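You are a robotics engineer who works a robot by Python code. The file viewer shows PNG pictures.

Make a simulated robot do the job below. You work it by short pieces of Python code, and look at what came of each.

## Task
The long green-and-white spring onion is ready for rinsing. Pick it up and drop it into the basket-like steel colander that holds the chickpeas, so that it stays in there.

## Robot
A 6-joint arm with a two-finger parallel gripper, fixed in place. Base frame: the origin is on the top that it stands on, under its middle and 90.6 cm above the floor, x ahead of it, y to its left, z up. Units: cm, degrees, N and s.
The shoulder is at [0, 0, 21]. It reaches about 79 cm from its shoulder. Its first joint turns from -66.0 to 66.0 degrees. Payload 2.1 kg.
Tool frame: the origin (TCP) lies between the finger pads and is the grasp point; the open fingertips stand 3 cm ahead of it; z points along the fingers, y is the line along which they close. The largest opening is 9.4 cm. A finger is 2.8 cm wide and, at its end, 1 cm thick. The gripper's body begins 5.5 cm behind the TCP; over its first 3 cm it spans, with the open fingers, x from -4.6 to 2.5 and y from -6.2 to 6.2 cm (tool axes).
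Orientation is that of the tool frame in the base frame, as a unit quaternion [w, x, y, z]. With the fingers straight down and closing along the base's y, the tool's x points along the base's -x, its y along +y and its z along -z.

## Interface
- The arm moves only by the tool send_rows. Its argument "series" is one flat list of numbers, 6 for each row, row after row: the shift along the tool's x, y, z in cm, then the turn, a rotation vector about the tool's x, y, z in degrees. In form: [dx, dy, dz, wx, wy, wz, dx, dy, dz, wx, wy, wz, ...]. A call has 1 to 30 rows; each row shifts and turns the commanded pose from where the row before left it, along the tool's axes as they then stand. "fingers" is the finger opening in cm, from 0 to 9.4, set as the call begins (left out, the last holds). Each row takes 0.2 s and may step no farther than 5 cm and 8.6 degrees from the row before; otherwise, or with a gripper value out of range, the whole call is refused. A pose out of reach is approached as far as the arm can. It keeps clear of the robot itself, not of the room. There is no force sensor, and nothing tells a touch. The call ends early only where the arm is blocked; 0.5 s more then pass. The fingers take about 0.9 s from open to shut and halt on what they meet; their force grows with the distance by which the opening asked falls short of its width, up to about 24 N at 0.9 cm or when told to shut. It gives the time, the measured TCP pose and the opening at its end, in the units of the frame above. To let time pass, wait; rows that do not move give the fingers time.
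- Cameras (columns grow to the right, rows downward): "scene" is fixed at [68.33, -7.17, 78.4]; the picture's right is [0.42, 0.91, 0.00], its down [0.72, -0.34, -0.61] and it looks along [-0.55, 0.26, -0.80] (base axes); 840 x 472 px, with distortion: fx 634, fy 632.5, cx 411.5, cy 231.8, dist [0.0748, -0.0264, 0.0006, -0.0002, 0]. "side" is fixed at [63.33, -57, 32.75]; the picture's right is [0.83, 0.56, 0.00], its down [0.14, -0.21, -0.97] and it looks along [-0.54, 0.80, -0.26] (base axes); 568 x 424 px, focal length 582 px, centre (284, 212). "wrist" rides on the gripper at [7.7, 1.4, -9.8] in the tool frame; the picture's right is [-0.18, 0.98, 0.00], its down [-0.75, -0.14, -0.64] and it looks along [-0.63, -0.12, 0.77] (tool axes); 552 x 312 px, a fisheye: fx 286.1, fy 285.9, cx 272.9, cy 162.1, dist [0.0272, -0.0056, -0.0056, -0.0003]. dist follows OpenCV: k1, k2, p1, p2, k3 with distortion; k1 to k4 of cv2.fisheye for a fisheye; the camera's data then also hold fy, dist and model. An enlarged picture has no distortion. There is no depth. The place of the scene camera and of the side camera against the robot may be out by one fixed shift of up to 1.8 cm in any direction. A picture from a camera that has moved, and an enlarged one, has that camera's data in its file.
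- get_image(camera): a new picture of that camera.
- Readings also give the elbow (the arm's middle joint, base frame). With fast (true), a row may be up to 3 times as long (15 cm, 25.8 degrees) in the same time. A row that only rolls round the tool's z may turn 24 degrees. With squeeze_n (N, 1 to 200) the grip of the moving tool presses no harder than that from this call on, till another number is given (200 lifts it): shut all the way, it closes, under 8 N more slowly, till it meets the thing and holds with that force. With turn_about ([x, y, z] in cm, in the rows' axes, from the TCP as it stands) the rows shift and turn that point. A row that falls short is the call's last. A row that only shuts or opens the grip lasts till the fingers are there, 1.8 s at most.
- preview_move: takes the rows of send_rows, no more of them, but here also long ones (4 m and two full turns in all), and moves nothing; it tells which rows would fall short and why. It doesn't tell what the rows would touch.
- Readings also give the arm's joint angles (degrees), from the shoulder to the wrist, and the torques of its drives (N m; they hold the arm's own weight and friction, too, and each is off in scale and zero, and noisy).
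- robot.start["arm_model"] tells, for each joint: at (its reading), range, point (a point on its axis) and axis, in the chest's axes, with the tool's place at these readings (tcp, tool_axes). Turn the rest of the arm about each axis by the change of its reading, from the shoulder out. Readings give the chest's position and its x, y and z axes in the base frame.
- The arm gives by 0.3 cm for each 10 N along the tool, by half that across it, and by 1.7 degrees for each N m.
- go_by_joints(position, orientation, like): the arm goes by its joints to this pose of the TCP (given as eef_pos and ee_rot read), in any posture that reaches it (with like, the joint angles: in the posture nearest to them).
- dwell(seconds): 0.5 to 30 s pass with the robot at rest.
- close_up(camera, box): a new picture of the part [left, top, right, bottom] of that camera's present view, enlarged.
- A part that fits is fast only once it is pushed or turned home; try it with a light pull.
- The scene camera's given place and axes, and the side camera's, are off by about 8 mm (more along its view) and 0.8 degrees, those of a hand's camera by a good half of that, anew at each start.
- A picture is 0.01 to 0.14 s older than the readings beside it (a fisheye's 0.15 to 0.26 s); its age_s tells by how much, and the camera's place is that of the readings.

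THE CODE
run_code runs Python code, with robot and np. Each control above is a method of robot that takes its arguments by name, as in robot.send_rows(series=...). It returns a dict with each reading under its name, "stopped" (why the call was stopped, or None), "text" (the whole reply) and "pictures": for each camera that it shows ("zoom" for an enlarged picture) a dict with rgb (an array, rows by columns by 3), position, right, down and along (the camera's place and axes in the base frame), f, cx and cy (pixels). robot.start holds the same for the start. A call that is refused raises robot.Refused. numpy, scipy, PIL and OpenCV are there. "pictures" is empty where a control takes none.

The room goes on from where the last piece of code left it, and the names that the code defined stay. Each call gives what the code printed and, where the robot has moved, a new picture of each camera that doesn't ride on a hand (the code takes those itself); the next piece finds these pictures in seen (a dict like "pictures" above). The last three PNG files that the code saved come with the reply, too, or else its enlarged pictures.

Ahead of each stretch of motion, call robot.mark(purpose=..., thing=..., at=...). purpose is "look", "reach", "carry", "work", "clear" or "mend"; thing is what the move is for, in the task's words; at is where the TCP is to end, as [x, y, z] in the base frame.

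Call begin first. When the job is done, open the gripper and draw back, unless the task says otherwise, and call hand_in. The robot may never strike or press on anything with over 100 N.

Request:
begin()

```text
The code runs in /workdir/runs/start0.
time_s: 0.0
eef_pos: [25.87, 15.27, 19.58]
ee_rot: [0.001, 0.001, 1.0, 0.001]
grip_width: 9.37
joint angles: [-30.6, -9.6, 0.0, 105.2, 0.0, 89.9, 30.6]
joint torques: [-0.56, -5.14, 0.12, -6.85, 0.02, -0.01, -0.03]
elbow: [-3.45, -2.17, 45.87]
chest position: [-0.01, -0.05, 21.11]
chest axes: [[1.0, -0.0002, 0.0], [0.0002, 1.0, 0.0], [0.0, 0.0, 1.0]]
at 0 s; pictures: scene, side
```

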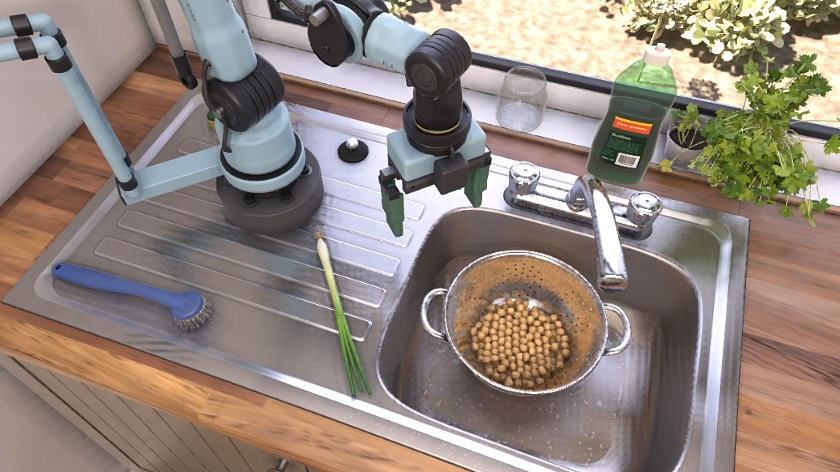

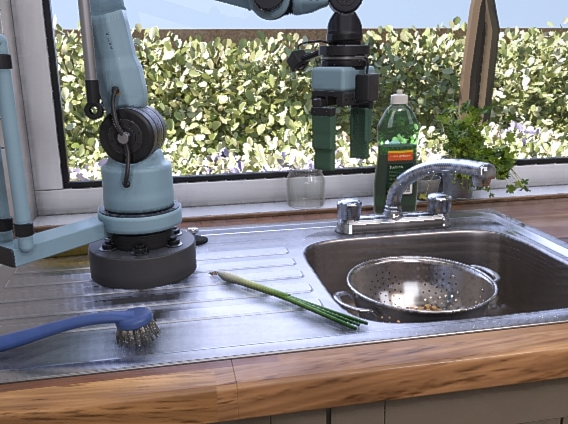

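```python
print(robot.start.keys())
print(robot.start['arm_model'])
for k,v in robot.start['pictures'].items():
    print(k,{a:b for a,b in v.items() if a!='rgb'})
from PIL import Image
w=robot.get_image(camera='wrist')
print(w['text'])
print({a:b for a,b in w['pictures']['wrist'].items() if a!='rgb'})
Image.fromarray(w['pictures']['wrist']['rgb']).resize((1104,624),Image.LANCZOS).save('w0.png')
z1=robot.close_up(camera='scene',box=[250,210,450,410])
print({a:b for a,b in z1['pictures']['zoom'].items() if a!='rgb'}, z1['pictures']['zoom']['rgb'].shape)
Image.fromarray(z1['pictures']['zoom']['rgb']).save('z1.png')
z2=robot.close_up(camera='side',box=[190,220,390,370])
print({a:b for a,b in z2['pictures']['zoom'].items() if a!='rgb'}, z2['pictures']['zoom']['rgb'].shape)
Image.fromarray(z2['pictures']['zoom']['rgb']).save('z2.png')
```

```text
dict_keys(['stopped', 'text', 'time_s', 'eef_pos', 'ee_rot', 'grip_width', 'joint angles', 'joint torques', 'elbow', 'chest position', 'chest axes', 'pictures', 'arm_model'])
{'at': [-30.64, -9.57, 0.0, 105.15, 0.03, 89.88, 30.63], 'range': [[-64.0, 64.0], [-52.0, 84.0], [0.0, 0.0], [28.0, 167.0], [-164.0, 164.0], [-115.0, 115.0], [-172.0, 172.0]], 'point': [[0.0, 0.0, -11.0], [0.0, 0.0, 0.0], [-1.07, -0.64, 7.4], [-3.57, -2.12, 24.65], [17.19, 10.18, 18.12], [25.79, 15.28, 18.12], [25.8, 15.29, 12.02]], 'axis': [[0.0, 0.0, -1.0], [0.0, 0.0, 0.0], [0.0, 0.0, 0.0], [0.0, 0.0, 0.0], [0.8604, 0.5097, 0.0], [-0.5097, 0.8604, 0.0005], [0.0015, 0.0015, -1.0]], 'slides': [False, False, False, False, False, False, False], 'tcp': [25.82, 15.31, -1.48], 'tool_axes': [[-1.0, -0.0002, -0.0015], [-0.0002, 1.0, 0.0015], [0.0015, 0.0015, -1.0]]}
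scene {'position': array([68.33, -7.17, 78.4 ]), 'right': array([0.4218, 0.9067, 0.    ]), 'down': array([ 0.7216, -0.3357, -0.6054]), 'along': array([-0.5489,  0.2554, -0.7959]), 'f': 634.0, 'cx': 411.5, 'cy': 231.8, 'fy': 632.5, 'dist': array([ 0.0748, -0.0264,  0.0006, -0.0002,  0.    ]), 'model': 'radial', 'age_s': 0.034}
wrist {'position': array([17.92, 16.85, 29.46]), 'right': array([0.1824, 0.9832, 0.0017]), 'down': array([ 0.7527, -0.1408,  0.6431]), 'along': array([ 0.6326, -0.1161, -0.7658]), 'f': 286.1, 'cx': 272.9, 'cy': 162.1, 'fy': 285.9, 'dist': array([ 0.0272, -0.0056, -0.0056, -0.0003]), 'model': 'fisheye', 'age_s': 0.215}
side {'position': array([ 63.33, -57.  ,  32.75]), 'right': array([0.8292, 0.559 , 0.    ]), 'down': array([ 0.1432, -0.2124, -0.9666]), 'along': array([-0.5403,  0.8015, -0.2561]), 'f': 582.5, 'cx': 284.0, 'cy': 212.0, 'age_s': 0.038}
taken
{'position': array([17.92, 16.85, 29.46]), 'right': array([0.1824, 0.9832, 0.0017]), 'down': array([ 0.7527, -0.1408,  0.6431]), 'along': array([ 0.6326, -0.1161, -0.7658]), 'f': 286.1, 'cx': 272.9, 'cy': 162.1, 'fy': 285.9, 'dist': array([ 0.0272, -0.0056, -0.0056, -0.0003]), 'model': 'fisheye', 'age_s': 0.215}
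{'position': array([68.33, -7.17, 78.4 ]), 'right': array([0.4218, 0.9067, 0.    ]), 'down': array([ 0.7216, -0.3357, -0.6054]), 'along': array([-0.5489,  0.2554, -0.7959]), 'f': 1509.6, 'cx': 565.4, 'cy': 51.8, 'age_s': 0.034} (475, 840, 3)
{'position': array([ 63.33, -57.  ,  32.75]), 'right': array([0.8292, 0.559 , 0.    ]), 'down': array([ 0.1432, -0.2124, -0.9666]), 'along': array([-0.5403,  0.8015, -0.2561]), 'f': 1646.4, 'cx': 267.0, 'cy': -22.6, 'age_s': 0.038} (424, 568, 3)
at 0 s; pictures: w0.png, z1.png, z2.png
```

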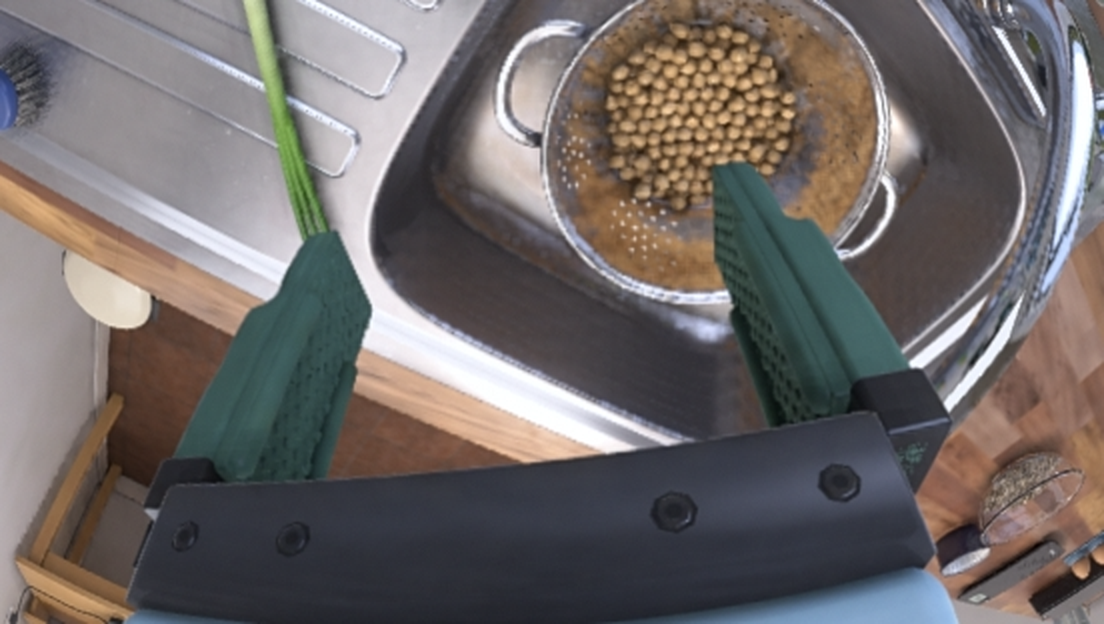

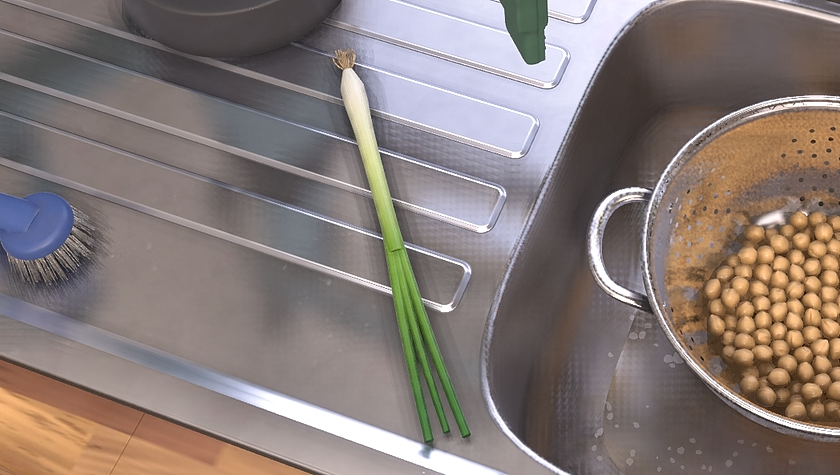

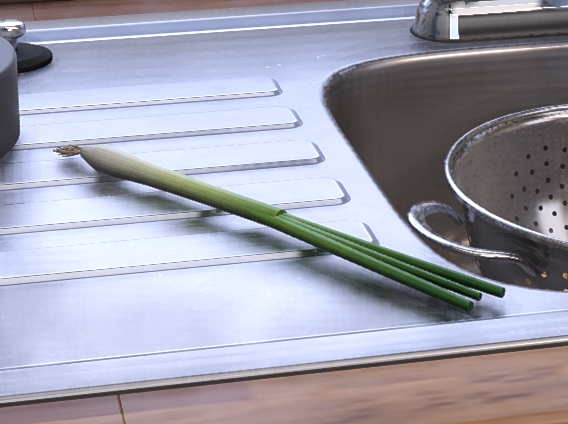

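```python
import cv2
def ray(c,u,v):
    fy=c.get('fy',c['f'])
    K=np.array([[c['f'],0,c['cx']],[0,fy,c['cy']],[0,0,1.]])
    p=np.array([[[u,v]]],float)
    m=c.get('model')
    if m=='fisheye': x,y=cv2.fisheye.undistortPoints(p,K,np.array(c['dist']))[0,0]
    elif m=='radial': x,y=cv2.undistortPoints(p,K,np.array(c['dist']))[0,0]
    else: x,y=(u-c['cx'])/c['f'],(v-c['cy'])/fy
    d=np.array(c['right'])*x+np.array(c['down'])*y+np.array(c['along'])
    return np.array(c['position'],float),d/np.linalg.norm(d)
def proj(c,P):
    P=np.atleast_2d(P)-c['position']
    Q=np.stack([P@c['right'],P@c['down'],P@c['along']],1)
    fy=c.get('fy',c['f'])
    K=np.array([[c['f'],0,c['cx']],[0,fy,c['cy']],[0,0,1.]])
    m=c.get('model')
    if m=='fisheye': return cv2.fisheye.projectPoints(Q[:,None],np.zeros(3),np.zeros(3),K,np.array(c['dist']))[0][:,0]
    return cv2.projectPoints(Q[:,None],np.zeros(3),np.zeros(3),K,np.array(c['dist']) if m else np.zeros(5))[0][:,0]
def tri(*rs):
    A=np.zeros((3,3));b=np.zeros(3)
    for o,d in rs:
        M=np.eye(3)-np.outer(d,d);A+=M;b+=M@o
    p=np.linalg.solve(A,b)
    return p.round(2),[round(float(np.linalg.norm(np.cross(p-o,d))),2) for o,d in rs]
def onz(r,z):
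    o,d=r;return (o+d*(z-o[2])/d[2]).round(2)
Z1=z1['pictures']['zoom'];Z2=z2['pictures']['zoom'];W0=w['pictures']['wrist']
for n,a,b in [('root',(347,68),(81,151)),('fork',(396,249),(279,214)),('tipL',(429,441),(470,306)),('tipM',(447,433),(478,296)),('tipR',(466,435),(503,292))]:
    print(n,tri(ray(Z1,*a),ray(Z2,*b)), onz(ray(Z1,*a),0.5), onz(ray(Z2,*b),0.5))
z3=robot.close_up(camera='scene',box=[410,230,650,410]);Z3=z3['pictures']['zoom']
z4=robot.close_up(camera='side',box=[320,150,540,330]);Z4=z4['pictures']['zoom']
z5=robot.close_up(camera='wrist',box=[220,0,480,170]);Z5=z5['pictures']['zoom']
for n,Z in (('z3',Z3),('z4',Z4),('z5',Z5)):
    Image.fromarray(Z['rgb']).save(n+'.png');print({a:b for a,b in Z.items() if a!='rgb'}, Z['rgb'].shape)
```

```text
root (array([10.72,  4.22,  2.05]), [0.28, 0.28]) [9.87 4.54 0.5 ] [7.58 7.49 0.5 ]
fork (array([24.4 ,  2.27,  2.45]), [0.33, 0.33]) [23.64  2.61  0.5 ] [21.39  6.28  0.5 ]
tipL (array([35.69, -0.27,  1.9 ]), [0.4, 0.4]) [35.52 -0.06  0.5 ] [33.92  2.47  0.5 ]
tipM (array([35.6 ,  0.76,  1.89]), [0.47, 0.47]) [35.51  1.    0.5 ] [33.76  3.55  0.5 ]
tipR (array([36.24,  1.65,  1.93]), [0.38, 0.38]) [36.05  1.89  0.5 ] [34.5   4.53  0.5 ]
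{'position': array([68.33, -7.17, 78.4 ]), 'right': array([0.4218, 0.9067, 0.    ]), 'down': array([ 0.7216, -0.3357, -0.6054]), 'along': array([-0.5489,  0.2554, -0.7959]), 'f': 1676.7, 'cx': 109.5, 'cy': 4.9, 'age_s': 0.034} (475, 840, 3)
{'position': array([ 63.33, -57.  ,  32.75]), 'right': array([0.8292, 0.559 , 0.    ]), 'down': array([ 0.1432, -0.2124, -0.9666]), 'along': array([-0.5403,  0.8015, -0.2561]), 'f': 1372.0, 'cx': -59.9, 'cy': 146.0, 'age_s': 0.038} (424, 568, 3)
{'position': array([17.92, 16.85, 29.46]), 'right': array([0.1824, 0.9832, 0.0017]), 'down': array([ 0.7527, -0.1408,  0.6431]), 'along': array([ 0.6326, -0.1161, -0.7658]), 'f': 455.6, 'cx': 94.7, 'cy': 447.3, 'age_s': 0.215} (552, 552, 3)
at 0 s; pictures: z3.png, z4.png, z5.png
```

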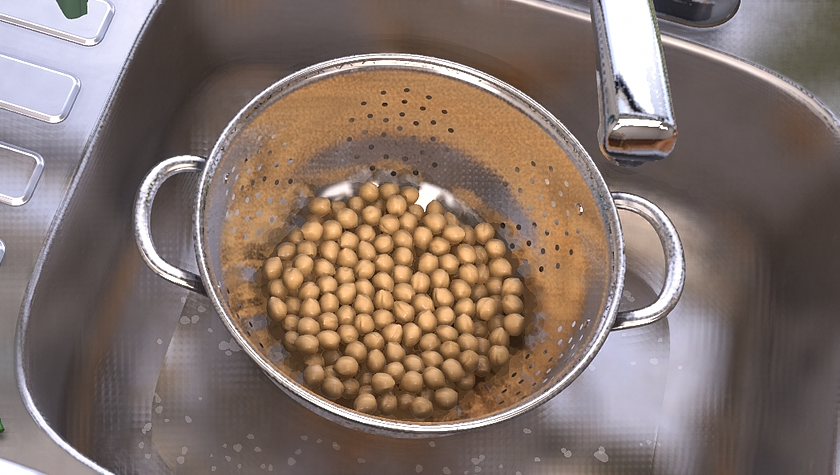

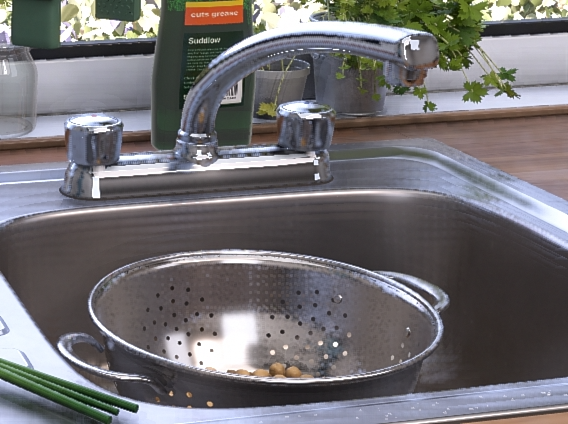

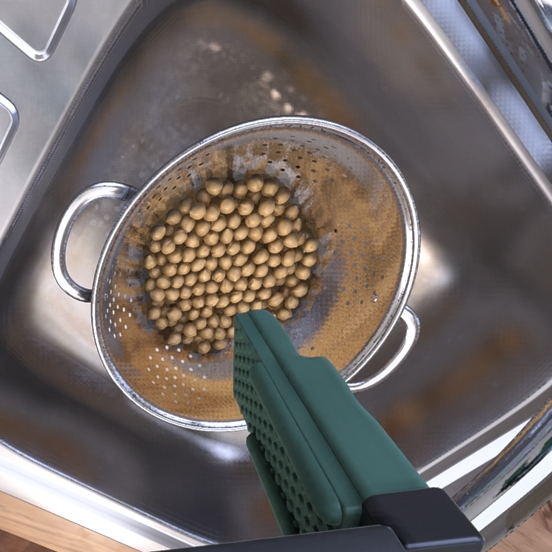

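```python
from scipy.optimize import least_squares
rim3=[(199,215),(208,165),(240,113),(290,76),(340,59),(390,56),(450,66),(510,91),(560,130),(600,180),(621,240),(616,305),(585,362),(540,402),(480,425),(420,432),(360,423),(300,396),(250,355),(215,302),(201,255)]
rim4=[(90,305),(100,283),(130,265),(180,254),(230,251),(290,255),(350,267),(400,286),(430,308),(441,330),(432,352),(400,369),(350,379),(300,382),(240,379),(180,368),(130,350),(100,328)]
rim5=[(93,310),(100,265),(120,215),(160,169),(210,138),(260,121),(300,119),(350,133),(390,165),(413,210),(417,250),(405,300),(380,345),(240,428),(200,427),(150,409),(115,375),(98,340)]
def fitc(c,pts,z):
    P=np.array([onz(ray(c,*p),z) for p in pts])[:,:2]
    r=least_squares(lambda q:np.linalg.norm(P-q[:2],axis=1)-q[2],[*P.mean(0),10])
    return r.x.round(2),np.abs(r.fun).max().round(2)
for z in (-6,-5,-4,-3,-2,-1,0):
    print(z,fitc(Z3,rim3,z),fitc(Z4,rim4,z),fitc(Z5,rim5,z))
print('spout',tri(ray(Z3,637,158),ray(Z4,412,84)))
print('spout top',tri(ray(Z3,640,122),ray(Z4,430,38)))
z6=robot.close_up(camera='wrist',box=[90,0,230,140]);Z6=z6['pictures']['zoom']
z7=robot.close_up(camera='scene',box=[360,150,510,250]);Z7=z7['pictures']['zoom']
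z8=robot.close_up(camera='side',box=[290,90,400,180]);Z8=z8['pictures']['zoom']
for n,Z in (('z6',Z6),('z7',Z7),('z8',Z8)):
    Image.fromarray(Z['rgb']).save(n+'.png');print({a:b for a,b in Z.items() if a!='rgb'}, Z['rgb'].shape)
```

```text
-6 (array([32.01, 28.55, 12.15]), np.float64(0.22)) (array([28.87, 37.72, 13.19]), np.float64(0.34)) (array([34.93, 26.34, 12.42]), np.float64(0.15))
-5 (array([32.44, 28.12, 12.  ]), np.float64(0.22)) (array([29.75, 35.28, 12.85]), np.float64(0.33)) (array([34.46, 26.07, 12.07]), np.float64(0.15))
-4 (array([32.87, 27.7 , 11.86]), np.float64(0.22)) (array([30.64, 32.83, 12.51]), np.float64(0.32)) (array([33.98, 25.8 , 11.72]), np.float64(0.15))
-3 (array([33.3 , 27.27, 11.72]), np.float64(0.21)) (array([31.53, 30.39, 12.17]), np.float64(0.31)) (array([33.5 , 25.54, 11.37]), np.float64(0.14))
-2 (array([33.73, 26.85, 11.57]), np.float64(0.21)) (array([32.42, 27.95, 11.83]), np.float64(0.31)) (array([33.01, 25.27, 11.02]), np.float64(0.13))
-1 (array([34.16, 26.43, 11.43]), np.float64(0.21)) (array([33.31, 25.5 , 11.49]), np.float64(0.29)) (array([32.53, 25.  , 10.67]), np.float64(0.13))
0 (array([34.59, 26.  , 11.28]), np.float64(0.21)) (array([34.2 , 23.06, 11.15]), np.float64(0.29)) (array([32.06, 24.73, 10.32]), np.float64(0.12))
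spout (array([40.99, 31.49, 13.84]), [0.73, 0.73])
spout top (array([41.48, 30.72, 17.19]), [0.18, 0.18])
{'position': array([17.92, 16.85, 29.46]), 'right': array([0.1824, 0.9832, 0.0017]), 'down': array([ 0.7527, -0.1408,  0.6431]), 'along': array([ 0.6326, -0.1161, -0.7658]), 'f': 803.3, 'cx': 673.5, 'cy': 606.0, 'age_s': 0.215} (552, 552, 3)
{'position': array([68.33, -7.17, 78.4 ]), 'right': array([0.4218, 0.9067, 0.    ]), 'down': array([ 0.7216, -0.3357, -0.6054]), 'along': array([-0.5489,  0.2554, -0.7959]), 'f': 3004.4, 'cx': 308.9, 'cy': 387.9, 'age_s': 0.034} (475, 840, 3)
{'position': array([ 63.33, -57.  ,  32.75]), 'right': array([0.8292, 0.559 , 0.    ]), 'down': array([ 0.1432, -0.2124, -0.9666]), 'along': array([-0.5403,  0.8015, -0.2561]), 'f': 2744.1, 'cx': -3.4, 'cy': 574.8, 'age_s': 0.038} (424, 568, 3)
at 0 s; pictures: z6.png, z7.png, z8.png
```

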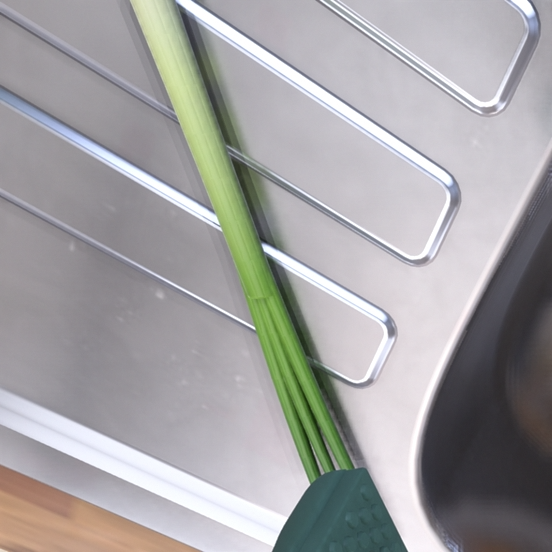

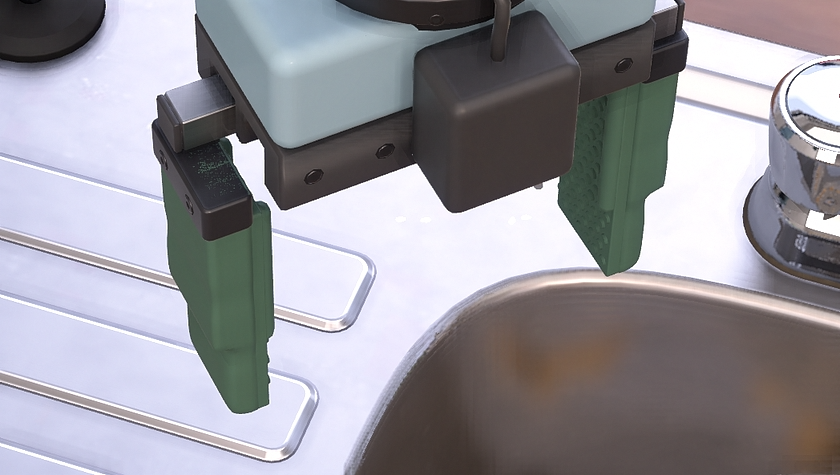

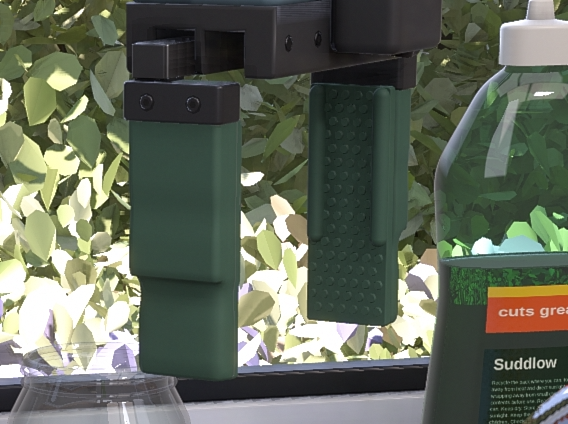

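```python
from scipy.spatial.transform import Rotation as Rot
from PIL import ImageDraw
def Rq(q): return Rot.from_quat([q[1],q[2],q[3],q[0]]).as_matrix()
p0=np.array(robot.start['eef_pos']);R0=Rq(robot.start['ee_rot'])
def overlay(Z,pts,name,s=1):
    im=Image.fromarray(Z['rgb']);im=im.resize((im.width*s,im.height*s),Image.LANCZOS);d=ImageDraw.Draw(im)
    for u,v in (proj(Z,np.array(pts,float))+.5)*s: d.ellipse([u-2,v-2,u+2,v+2],fill='red')
    im.save(name)
tips=[p0+R0@np.array([sx*1.4,sy*y,3]) for sx in(-1,1) for sy in(-1,1) for y in (4.69,5.69)]
for t in tips: print(t.round(2),proj(Z7,t).round(0),proj(Z8,t).round(0),(proj(W0,t)*2).round(0))
overlay(Z7,tips,'o7.png');overlay(Z8,tips,'o8.png');overlay(W0,tips,'ow.png',2)
```

```text
[27.27 10.58 16.57] [[261. 460.]] [[274. 438.]] [[394. 312.]]
[27.26  9.58 16.57] [[225. 474.]] [[257. 444.]] [[364. 316.]]
[27.29 19.96 16.59] [[587. 338.]] [[419. 385.]] [[717. 264.]]
[27.29 20.96 16.59] [[621. 325.]] [[433. 380.]] [[751. 260.]]
[24.47 10.59 16.57] [[216. 381.]] [[189. 427.]] [[360. 232.]]
[24.46  9.59 16.57] [[181. 394.]] [[171. 433.]] [[328. 239.]]
[24.49 19.97 16.59] [[538. 263.]] [[338. 376.]] [[715. 174.]]
[24.49 20.97 16.59] [[571. 251.]] [[353. 371.]] [[753. 169.]]
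at 0 s; pictures: o7.png, o8.png, ow.png
```

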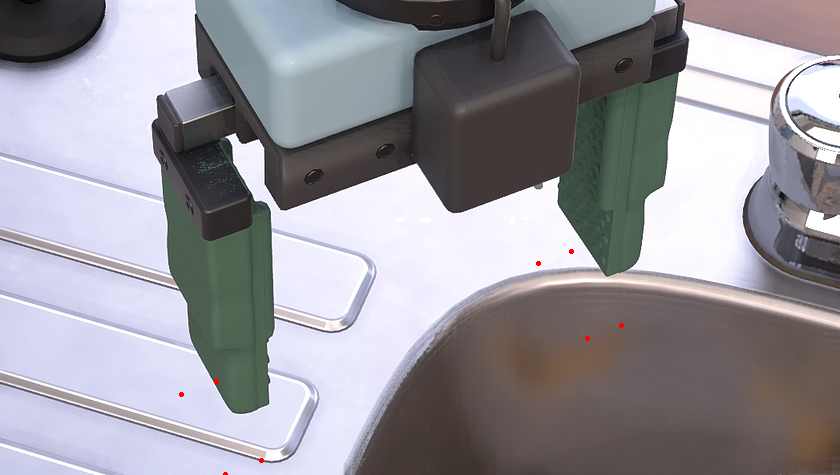

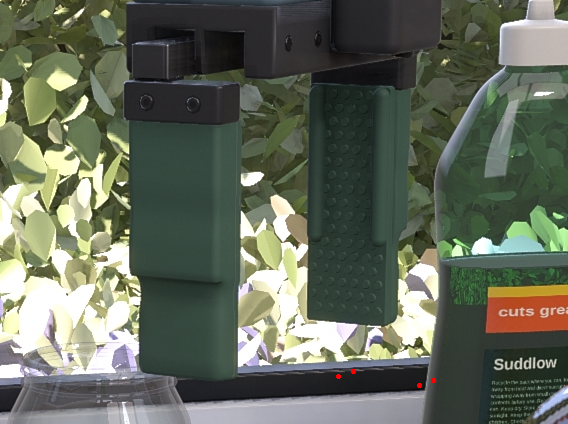

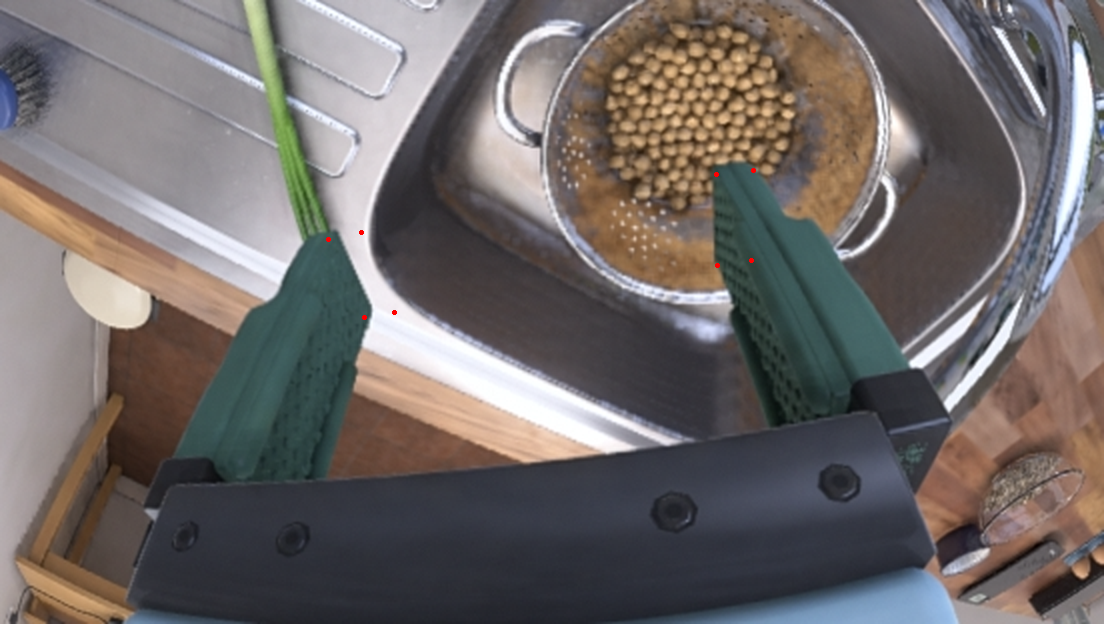

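```python
def adj(c,q):
    c=dict(c);R=Rot.from_rotvec(np.radians(q[3:6])).as_matrix()
    c['position']=np.array(c['position'])+q[:3]
    for k in('right','down','along'): c[k]=R@np.array(c[k])
    return c
def adjw(c,q,Rt):
    return adj(c,np.r_[Rt@q[:3],Rt@q[3:6]])
cams={'Z1':(Z1,0),'Z3':(Z3,0),'Z7':(Z7,0),'Z2':(Z2,1),'Z4':(Z4,1),'Z8':(Z8,1),'W0':(W0,2),'Z5':(Z5,2),'Z6':(Z6,2)}
camR={'W0':R0,'Z5':R0,'Z6':R0}
fing=[((-1,-1,0),{'Z7':(268,404),'Z8':(238,374),'W0':(185.2,157)}),
((-1,-1,1),{'Z7':(235,413),'Z8':(228,381)}),
((1,-1,1),{'Z7':(190,342),'Z8':(140,372)}),
((1,-1,0),{'W0':(166.3,115.3)}),
((-1,1,0),{'Z7':(607,276),'Z8':(386,327),'W0':(357.5,131)}),
((-1,1,1),{'Z7':(639,262),'Z8':(397,320)}),
((1,1,0),{'Z7':(558,206),'Z8':(306,319),'W0':(356.3,82.3)})]
free={'root':{'Z1':(347,68),'Z2':(81,151)},'fork':{'Z1':(396,249),'Z2':(279,214),'Z6':(260,298)},
'tipL':{'Z1':(429,441),'Z2':(470,306)},'tipM':{'Z1':(447,433),'Z2':(478,296)},'tipR':{'Z1':(466,435),'Z2':(503,292)},
'r1a':{'Z1':(448,310),'Z6':(367,386)},'r1b':{'Z1':(470,267),'Z6':(395,323),'Z2':(367,223)},
'r2a':{'Z1':(485,232),'Z6':(422,264),'Z2':(350,201)},'r2b':{'Z1':(505,189),'Z6':(458,186),'Z2':(337,179)},
'r3a':{'Z1':(520,157),'Z6':(495,113),'Z2':(324,160)},'r3b':{'Z1':(538,119),'Z6':(537,13),'Z2':(312,141)}}
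def solve():
    names=list(free)
    x0=np.r_[np.zeros(18),33.5,25.5,-2,11.2,4.8,np.concatenate([tri(*[ray(cams[k][0],*uv) for k,uv in free[n].items()])[0] for n in names])]
    def getC(x): return {k:(adj(c,x[6*i:6*i+6]) if i<2 else adjw(c,x[12:18],camR[k])) for k,(c,i) in cams.items()}
    def err(c,P,uv,s):
        o,d=ray(c,*uv);return np.cross(P-o,d)/s
    def f(x):
        C=getC(x);r=[]
        r+=list((x[0:3]-x[6:9])/0.9)+list((x[0:3]+x[6:9])/2/1.0)+list(x[3:6]/.6)+list(x[9:12]/.6)+list(x[12:15]/.35)+list(x[15:18]/.35)
        r.append((x[22]-4.75)/.15)
        for (sx,sy,o),ob in fing:
            P=p0+R0@np.array([sx*1.35,sy*(x[22]+o*.9),3])
            for k,uv in ob.items(): r+=list(err(C[k],P,uv,.12))
        for j,n in enumerate(names):
            P=x[23+3*j:26+3*j]
            for k,uv in free[n].items(): r+=list(err(C[k],P,uv,.12))
        for k,pts in (('Z3',rim3),('Z4',rim4),('Z5',rim5)):
            for p in pts:
                o,d=ray(C[k],*p);P=o+d*(x[20]-o[2])/d[2]
                r.append((np.linalg.norm(P[:2]-x[18:20])-x[21])/.35)
        return np.array(r)
    s=least_squares(f,x0);x=s.x
    print('cost',s.cost,'cams',x[:18].reshape(3,6).round(2),'rim',x[18:23].round(2))
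    pts={n:x[23+3*j:26+3*j] for j,n in enumerate(names)}
    for n in pts: print(n,pts[n].round(2))
    return x,getC(x),pts
X,C,PT=solve()
S0=adj(robot.start['pictures']['scene'],X[:6]);D0=adj(robot.start['pictures']['side'],X[6:12])
print('sink',[tuple(onz(ray(S0,*p),0)[:2]) for p in [(378,370),(400,405),(500,446),(570,471),(686,465),(700,300),(680,265),(470,207),(435,222)]])
print('spout',tri(ray(C['Z3'],637,158),ray(C['Z4'],412,84)),tri(ray(C['Z3'],640,122),ray(C['Z4'],430,38)))
print('tap base',tri(ray(S0,578,197),ray(D0,393,211)),'knobL',tri(ray(S0,524,171),ray(D0,349,201)))
for t in np.linspace(0,1,1): pass
# chickpea heap
print('peas',tri(ray(C['Z3'],395,298),ray(C['Z5'],230,262)))
for z in(-10,-9,-8,-7,-6):
    print(z,fitc(C['Z3'],[(263,275),(310,200),(370,183),(440,200),(495,228),(524,290),(515,340),(460,400),(310,385),(270,320)],z),fitc(C['Z5'],[(144,262),(155,225),(205,182),(260,175),(295,195),(318,245),(310,290),(210,352),(170,345),(148,315)],z))
```

```text
cost 19.63521854781722 cams [[ 0.2  -0.37 -1.51 -0.29 -0.09 -0.18]
 [ 1.06 -0.91 -0.78 -0.8   0.35 -0.46]
 [-0.38  0.27  0.51 -0.35 -0.41  0.07]] rim [34.24 26.05 -3.48 11.51  4.82]
root [11.51  3.68  0.62]
fork [25.27  1.65  1.04]
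tipL [36.39 -0.85  0.28]
tipM [36.32  0.18  0.26]
tipR [36.96  1.07  0.29]
r1a [29.51  3.18 -0.24]
r1b [27.54  5.34 -0.27]
r2a [25.7   7.06 -0.22]
r2b [23.57  9.25 -0.2 ]
r3a [21.79 11.04 -0.21]
r3b [19.67 13.15 -0.24]
sink [(np.float64(34.42), np.float64(3.33)), (np.float64(39.92), np.float64(3.97)), (np.float64(49.62), np.float64(12.74)), (np.float64(55.52), np.float64(18.69)), (np.float64(60.5), np.float64(31.32)), (np.float64(43.63), np.float64(47.92)), (np.float64(37.82), np.float64(49.3)), (np.float64(15.35), np.float64(27.19)), (np.float64(15.68), np.float64(20.92))]
spout (array([41.97, 30.95, 12.  ]), [0.17, 0.17]) (array([42.5 , 30.15, 15.4 ]), [0.4, 0.4])
tap base (array([22.68, 41.55,  2.92]), [0.04, 0.04]) knobL (array([16.44, 35.49,  5.4 ]), [0.08, 0.08])
peas (array([ 34.07,  26.83, -12.54]), [0.02, 0.02])
-10 (array([34.7 , 25.89,  7.41]), np.float64(0.35)) (array([34.17, 25.97,  7.47]), np.float64(0.28))
-9 (array([35.09, 25.5 ,  7.33]), np.float64(0.34)) (array([33.76, 25.75,  7.27]), np.float64(0.27))
-8 (array([35.48, 25.12,  7.24]), np.float64(0.34)) (array([33.35, 25.52,  7.09]), np.float64(0.26))
-7 (array([35.87, 24.73,  7.16]), np.float64(0.34)) (array([32.94, 25.29,  6.89]), np.float64(0.26))
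-6 (array([36.26, 24.35,  7.07]), np.float64(0.33)) (array([32.54, 25.06,  6.7 ]), np.float64(0.25))
at 0 s; pictures: none, as the robot has not moved
```

```python
from scipy.spatial.transform import Slerp
from scipy.interpolate import CubicSpline
Rd=np.diag([-1.,1,-1])
def ori(yaw,tilt=0): # tilt>0: root end (tool +x) lower
    return Rot.from_euler('z',yaw,degrees=True).as_matrix()@Rot.from_euler('y',-tilt,degrees=True).as_matrix()@Rd
def rows(p,R,poses):
    out=[]
    for q,Q in poses:
        out+=list(R.T@(np.array(q)-p))+list(Rot.from_matrix(R.T@Q).as_rotvec(degrees=True));p,R=np.array(q,float),Q
    return [float(v) for v in out]
def ease(n): 
    t=np.arange(1,n+1)/n;return t*t*(3-2*t)
print(ori(0,20).round(2))
g=np.array([21.5,2.22,2.9]);yaw=-8.4
pre=g+[0,0,6.1]
sl=Slerp([0,1],Rot.from_matrix([R0,ori(yaw)]))
poses=[]
for s in ease(9):
    a=p0;b=np.array([pre[0]+.5,pre[1]+1.5,16.]);c=pre
    poses.append(((1-s)**2*a+2*s*(1-s)*b+s*s*c,sl(s).as_matrix()))
pv=robot.preview_move(series=rows(p0,R0,poses+[(g,ori(yaw)),(g+[1,2,6],ori(yaw)),([33,20,5],ori(8,18)),([35.5,26.2,-3],ori(10,21))]))
print(pv['text'])
print(np.array(rows(p0,R0,poses)).reshape(-1,6).round(2))
```

```text
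[[-0.94  0.    0.34]
 [ 0.    1.    0.  ]
 [-0.34  0.   -0.94]]
every row is in reach
[[ 0.26 -0.78  0.25  0.    0.    0.28]
 [ 0.65 -1.98  0.7   0.01  0.01  0.76]
 [ 0.81 -2.58  1.12  0.02  0.01  1.1 ]
 [ 0.76 -2.61  1.49  0.02  0.02  1.31]
 [ 0.59 -2.21  1.75  0.02  0.02  1.38]
 [ 0.38 -1.59  1.84  0.02  0.02  1.31]
 [ 0.21 -0.94  1.69  0.02  0.01  1.1 ]
 [ 0.09 -0.44  1.24  0.01  0.01  0.76]
 [ 0.02 -0.12  0.48  0.    0.    0.28]]
at 0 s; pictures: scene, side
```

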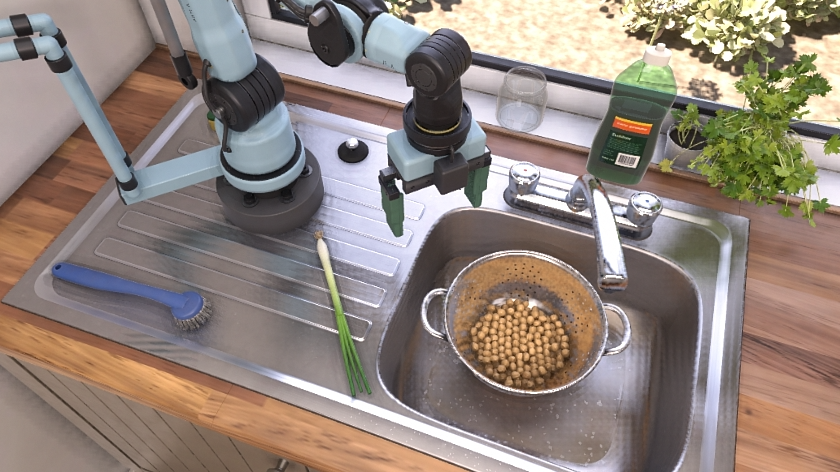

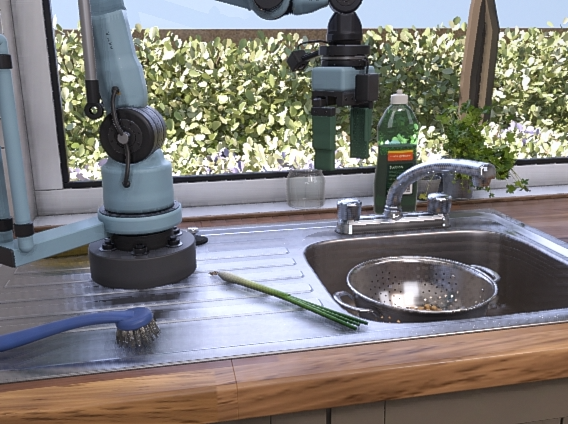

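```python
robot.mark(purpose='reach',thing='spring onion',at=[float(v) for v in g])
r=robot.send_rows(series=rows(p0,R0,poses),fingers=4.5)
cp,cR=poses[-1]
print(r['text'])
p1=np.array(r['eef_pos']);R1=Rq(r['ee_rot'])
W1=robot.get_image(camera='wrist')['pictures']['wrist']
Image.fromarray(W1['rgb']).resize((1104,624),Image.LANCZOS).save('w1.png')
Z9=robot.close_up(camera='scene',box=[260,200,420,360])['pictures']['zoom']
Z10=robot.close_up(camera='side',box=[205,205,375,335])['pictures']['zoom']
Image.fromarray(Z9['rgb']).save('z9.png');Image.fromarray(Z10['rgb']).save('z10.png')
```

```text
time_s: 2.4
eef_pos: [21.53, 2.44, 8.71]
ee_rot: [-0.001, 0.074, 0.997, 0.003]
grip_width: 4.46
joint angles: [-6.0, -16.2, 0.0, 131.6, 0.3, 90.1, 14.4]
joint torques: [-1.0, -3.35, 0.11, -5.92, -0.04, 0.03, 0.02]
elbow: [-6.85, -0.69, 44.79]
joints allow a turn about the tool's z of: [150.0, -180.0]
chest position: [-0.01, -0.05, 21.11]
chest axes: [[1.0, 0.0, 0.0], [0.0, 1.0, 0.0], [0.0, 0.0, 1.0]]
at 2 s; pictures: scene, side, w1.png, z9.png, z10.png
```

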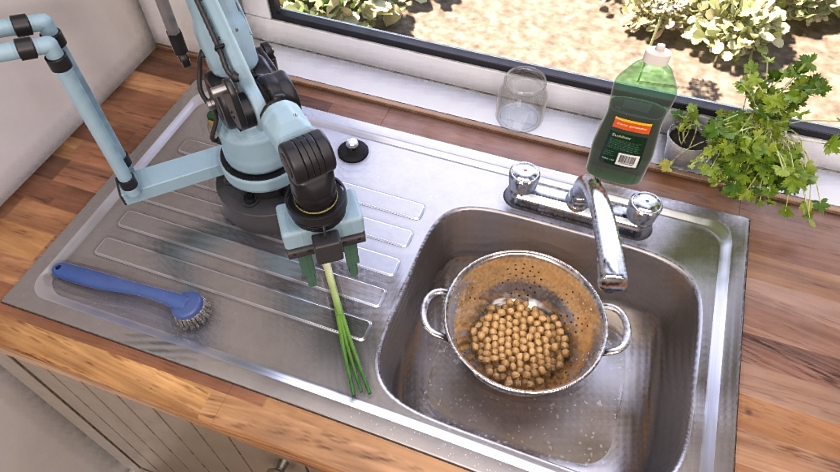

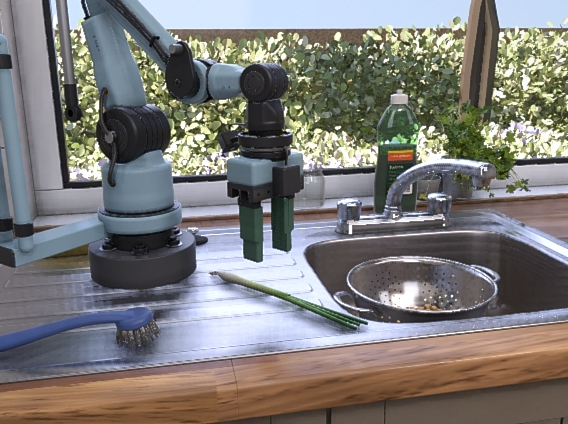

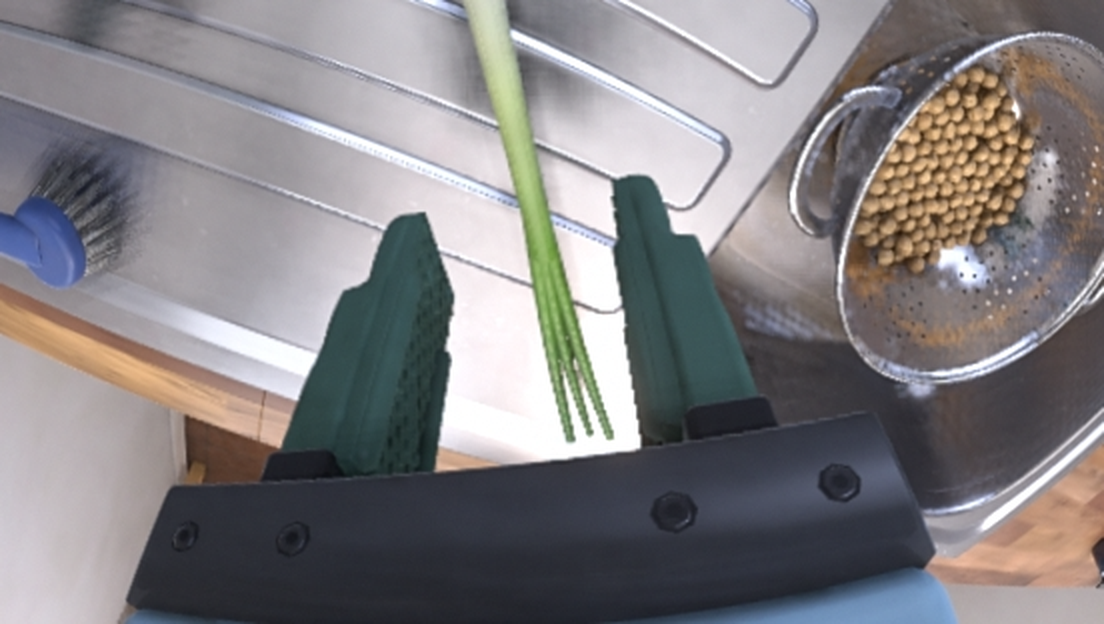

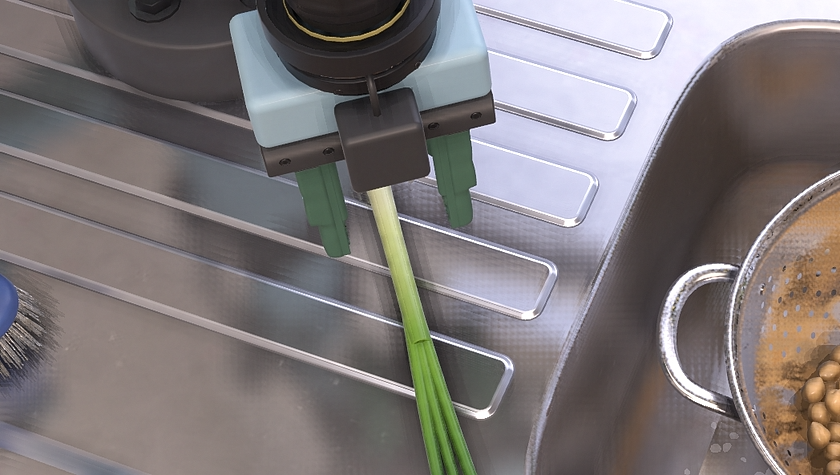

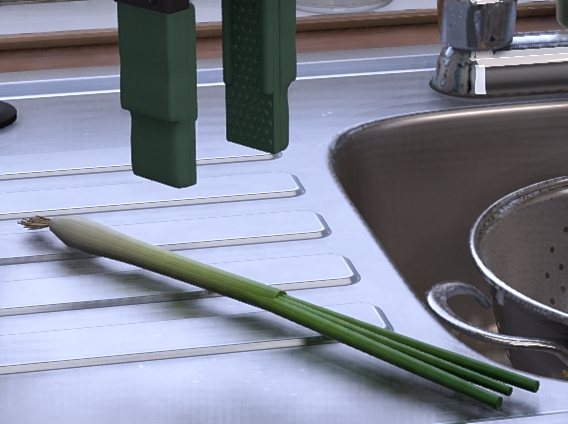

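```python
cams.update({'W1':(W1,2),'Z9':(Z9,0),'Z10':(Z10,1)});camR['W1']=R1
print(W1['position'],p1+R1@[7.7,1.4,-9.8], W0['position'],p0+R0@[7.7,1.4,-9.8])
h=lambda u,v:((u+.5)/2-.5,(v+.5)/2-.5)
free['tipL']['W1']=h(571,440);free['tipM']['W1']=h(590,434);free['tipR']['W1']=h(610,437)
free['r2a']['W1']=h(680,209);free['r2b']['W1']=h(729,146);free['r3a']['W1']=h(771,86);free['r3b']['W1']=h(816,12)
free['fork']['W1']=h(545,262)
fing1=[((-1,-1,0),{'Z9':(349,252),'Z10':(196,183),'W1':h(453,296)}),
((-1,-1,1),{'Z9':(329,258),'Z10':(182,188)}),
((1,-1,1),{'Z10':(132,174)}),
((1,-1,0),{'W1':h(425,212)}),
((-1,1,0),{'Z9':(451,227),'Z10':(276,154)}),
((-1,1,1),{'Z9':(473,221),'Z10':(288,148)}),
((1,1,0),{'Z10':(226,139),'W1':h(612,180)})]
def solve2():
    names=list(free)
    x0=X.copy()
    def getC(x): return {k:(adj(c,x[6*i:6*i+6]) if i<2 else adjw(c,x[12:18],camR[k])) for k,(c,i) in cams.items()}
    def err(c,P,uv,s):
        o,d=ray(c,*uv);return np.cross(P-o,d)/s
    def f(x):
        C=getC(x);r=[]
        r+=list((x[0:3]-x[6:9])/0.9)+list((x[0:3]+x[6:9])/2/1.0)+list(x[3:6]/.6)+list(x[9:12]/.6)+list(x[12:15]/.35)+list(x[15:18]/.35)
        r.append((x[22]-4.75)/.15)
        for F,p,R,dw in ((fing,p0,R0,0),(fing1,p1,R1,(4.46-9.37)/2)):
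          for (sx,sy,o),ob in F:
            P=p+R@np.array([sx*1.35,sy*(x[22]+dw+o*.9),3])
            for k,uv in ob.items(): r+=list(err(C[k],P,uv,.12 if k[0]=='Z' else .06))
        for j,n in enumerate(names):
            P=x[23+3*j:26+3*j]
            for k,uv in free[n].items(): r+=list(err(C[k],P,uv,.12))
        for k,pts in (('Z3',rim3),('Z4',rim4),('Z5',rim5)):
            for p in pts:
                o,d=ray(C[k],*p);P=o+d*(x[20]-o[2])/d[2]
                r.append((np.linalg.norm(P[:2]-x[18:20])-x[21])/.35)
        return np.array(r)
    s=least_squares(f,x0,loss='soft_l1');x=s.x
    print('cost',s.cost,'cams',x[:18].reshape(3,6).round(2),'rim',x[18:23].round(2))
    pts={n:x[23+3*j:26+3*j] for j,n in enumerate(names)}
    for n in pts: print(n,pts[n].round(2))
    return x,getC(x),pts
X,C,PT=solve2()
# stem centre line: intersect side rays with the plane seen from the scene camera
o,d1=ray(C['Z9'],380,195);_,d2=ray(C['Z9'],417,335);n=np.cross(d1,d2)
for uv in [(75,233),(150,258),(200,274),(250,291),(275,300)]:
    o2,d=ray(C['Z10'],*uv);P=o2+d*((o-o2)@n)/(d@n);print(P.round(2),proj(C['W1'],P)*2)
for uv in [(487,10),(505,85),(523,160),(540,240)]: print(onz(ray(C['W1'],*h(*uv)),0.6))
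print(robot.get_image(camera='wrist')['pictures']['wrist']['position'])
```

```text
[14.02  4.89 18.77] [14.13627727  4.90123893 18.53675771] [17.92 16.85 29.46] [18.15320845 16.66582941 29.36737904]
cost 34.89788655755596 cams [[ 0.24 -0.57 -1.15 -0.15 -0.28 -0.12]
 [ 1.49 -1.16 -0.63 -0.76  0.14 -0.26]
 [-0.19  0.39  0.5  -0.3  -0.72  0.01]] rim [34.33 26.2  -3.59 11.58  4.85]
root [11.48  3.67  0.41]
fork [25.35  1.61  0.93]
tipL [36.57 -0.89  0.22]
tipM [36.47  0.15  0.19]
tipR [37.11  1.05  0.19]
r1a [29.58  3.18 -0.4 ]
r1b [27.57  5.35 -0.42]
r2a [25.72  7.04 -0.42]
r2b [23.6   9.24 -0.38]
r3a [21.79 11.09 -0.41]
r3b [19.6  13.21 -0.49]
[13.08  3.46  0.36] [[465.33854853 -99.15841238]]
[17.84  2.75  0.45] [[500.41846135  51.97579142]]
[20.82  2.31  0.54] [[520.31939936 139.95934052]]
[23.67  1.89  0.58] [[537.19418384 214.55486472]]
[25.04  1.68  0.58] [[544.53242862 246.82274286]]
[16.41  2.86  0.6 ]
[18.84  2.51  0.6 ]
[21.49  2.14  0.6 ]
[24.66  1.62  0.6 ]
[14.02  4.89 18.77]
at 2 s; pictures: none, as the robot has not moved
```

```python
g=np.array([21.5,2.2,3.25])
poses=[(cp+(g-cp)*s,cR) for s in ease(6)]
robot.mark(purpose='reach',thing='spring onion',at=[21.5,2.2,3.1])
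r=robot.send_rows(series=rows(cp,cR,poses))
cp,cR=poses[-1]
print(r['text'])
W2=robot.get_image(camera='wrist')['pictures']['wrist'];print(W2['position'])
Image.fromarray(W2['rgb']).resize((1104,624),Image.LANCZOS).save('w2.png')
Z11=robot.close_up(camera='side',box=[215,245,315,320])['pictures']['zoom']
Image.fromarray(Z11['rgb']).save('z11.png')
```

```text
time_s: 3.9
eef_pos: [21.35, 2.35, 3.06]
ee_rot: [0.0, 0.073, 0.997, 0.002]
grip_width: 4.46
joint angles: [-6.0, 5.2, 0.0, 157.9, 0.3, 90.1, 14.4]
joint torques: [-0.41, -4.25, 0.17, -3.76, 0.04, 0.05, -0.04]
elbow: [2.52, 0.18, 45.97]
joints allow a turn about the tool's z of: [150.0, -180.0]
chest position: [-0.01, -0.05, 21.11]
chest axes: [[1.0, 0.0, 0.0], [0.0, 1.0, 0.0], [0.0, 0.0, 1.0]]
[14.04  5.   13.01]
at 4 s; pictures: scene, side, w2.png, z11.png
```

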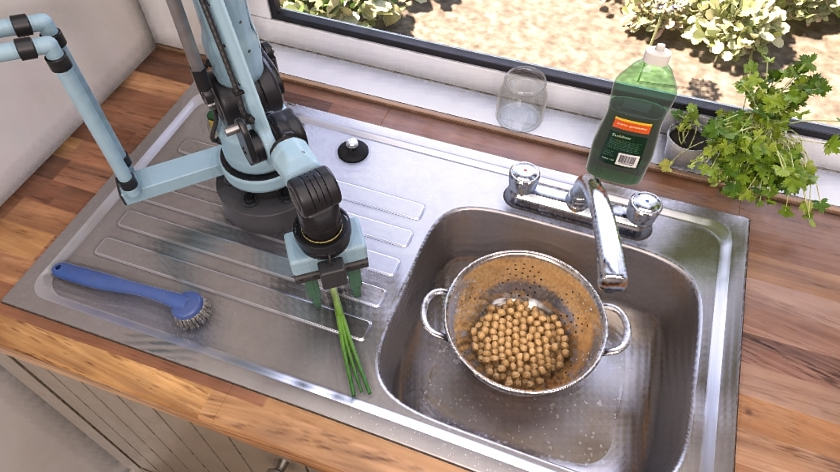

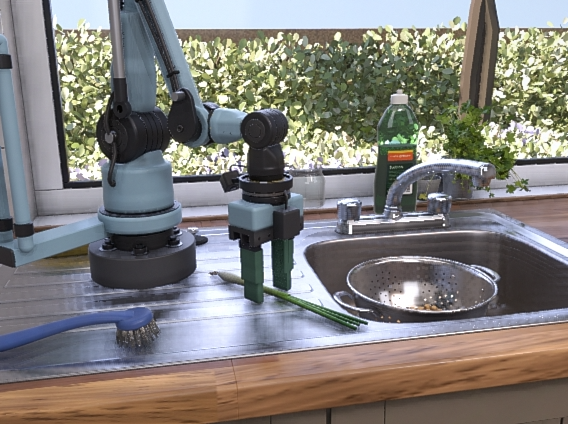

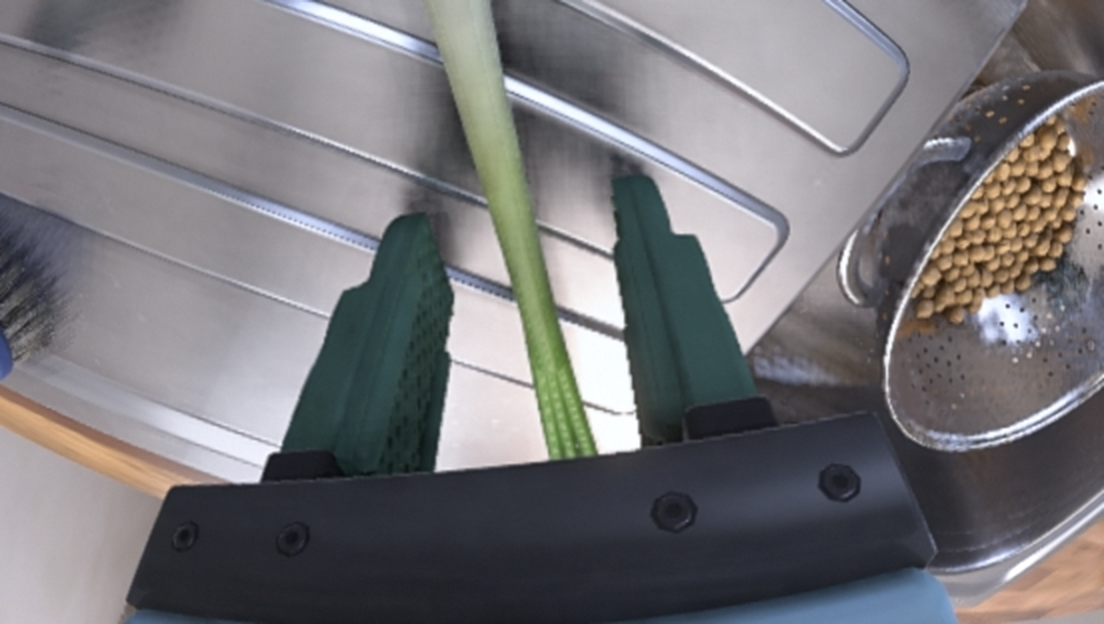

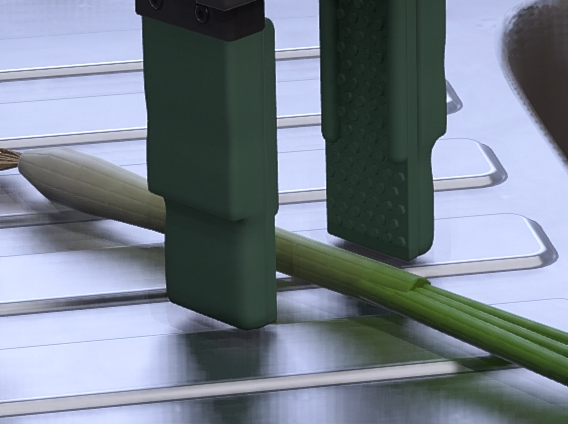

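```python
r=robot.send_rows(series=[0]*6,fingers=0,squeeze_n=12)
print(r['text'])
W3=robot.get_image(camera='wrist')['pictures']['wrist']
Image.fromarray(W3['rgb']).resize((1104,624),Image.LANCZOS).save('w3.png')
Z12=robot.close_up(camera='side',box=[205,225,375,345])['pictures']['zoom']
Image.fromarray(Z12['rgb']).save('z12.png')
```

```text
time_s: 6.0
eef_pos: [21.35, 2.35, 3.06]
ee_rot: [0.0, 0.074, 0.997, 0.002]
grip_width: 1.14
joint angles: [-6.0, 5.2, 0.0, 157.9, 0.2, 90.1, 14.4]
joint torques: [-0.58, -4.09, 0.14, -3.47, 0.02, -0.01, -0.02]
elbow: [2.52, 0.18, 45.97]
joints allow a turn about the tool's z of: [150.0, -180.0]
chest position: [-0.01, -0.05, 21.11]
chest axes: [[1.0, 0.0, 0.0], [0.0, 1.0, 0.0], [0.0, 0.0, 1.0]]
at 6 s; pictures: scene, side, w3.png, z12.png
```

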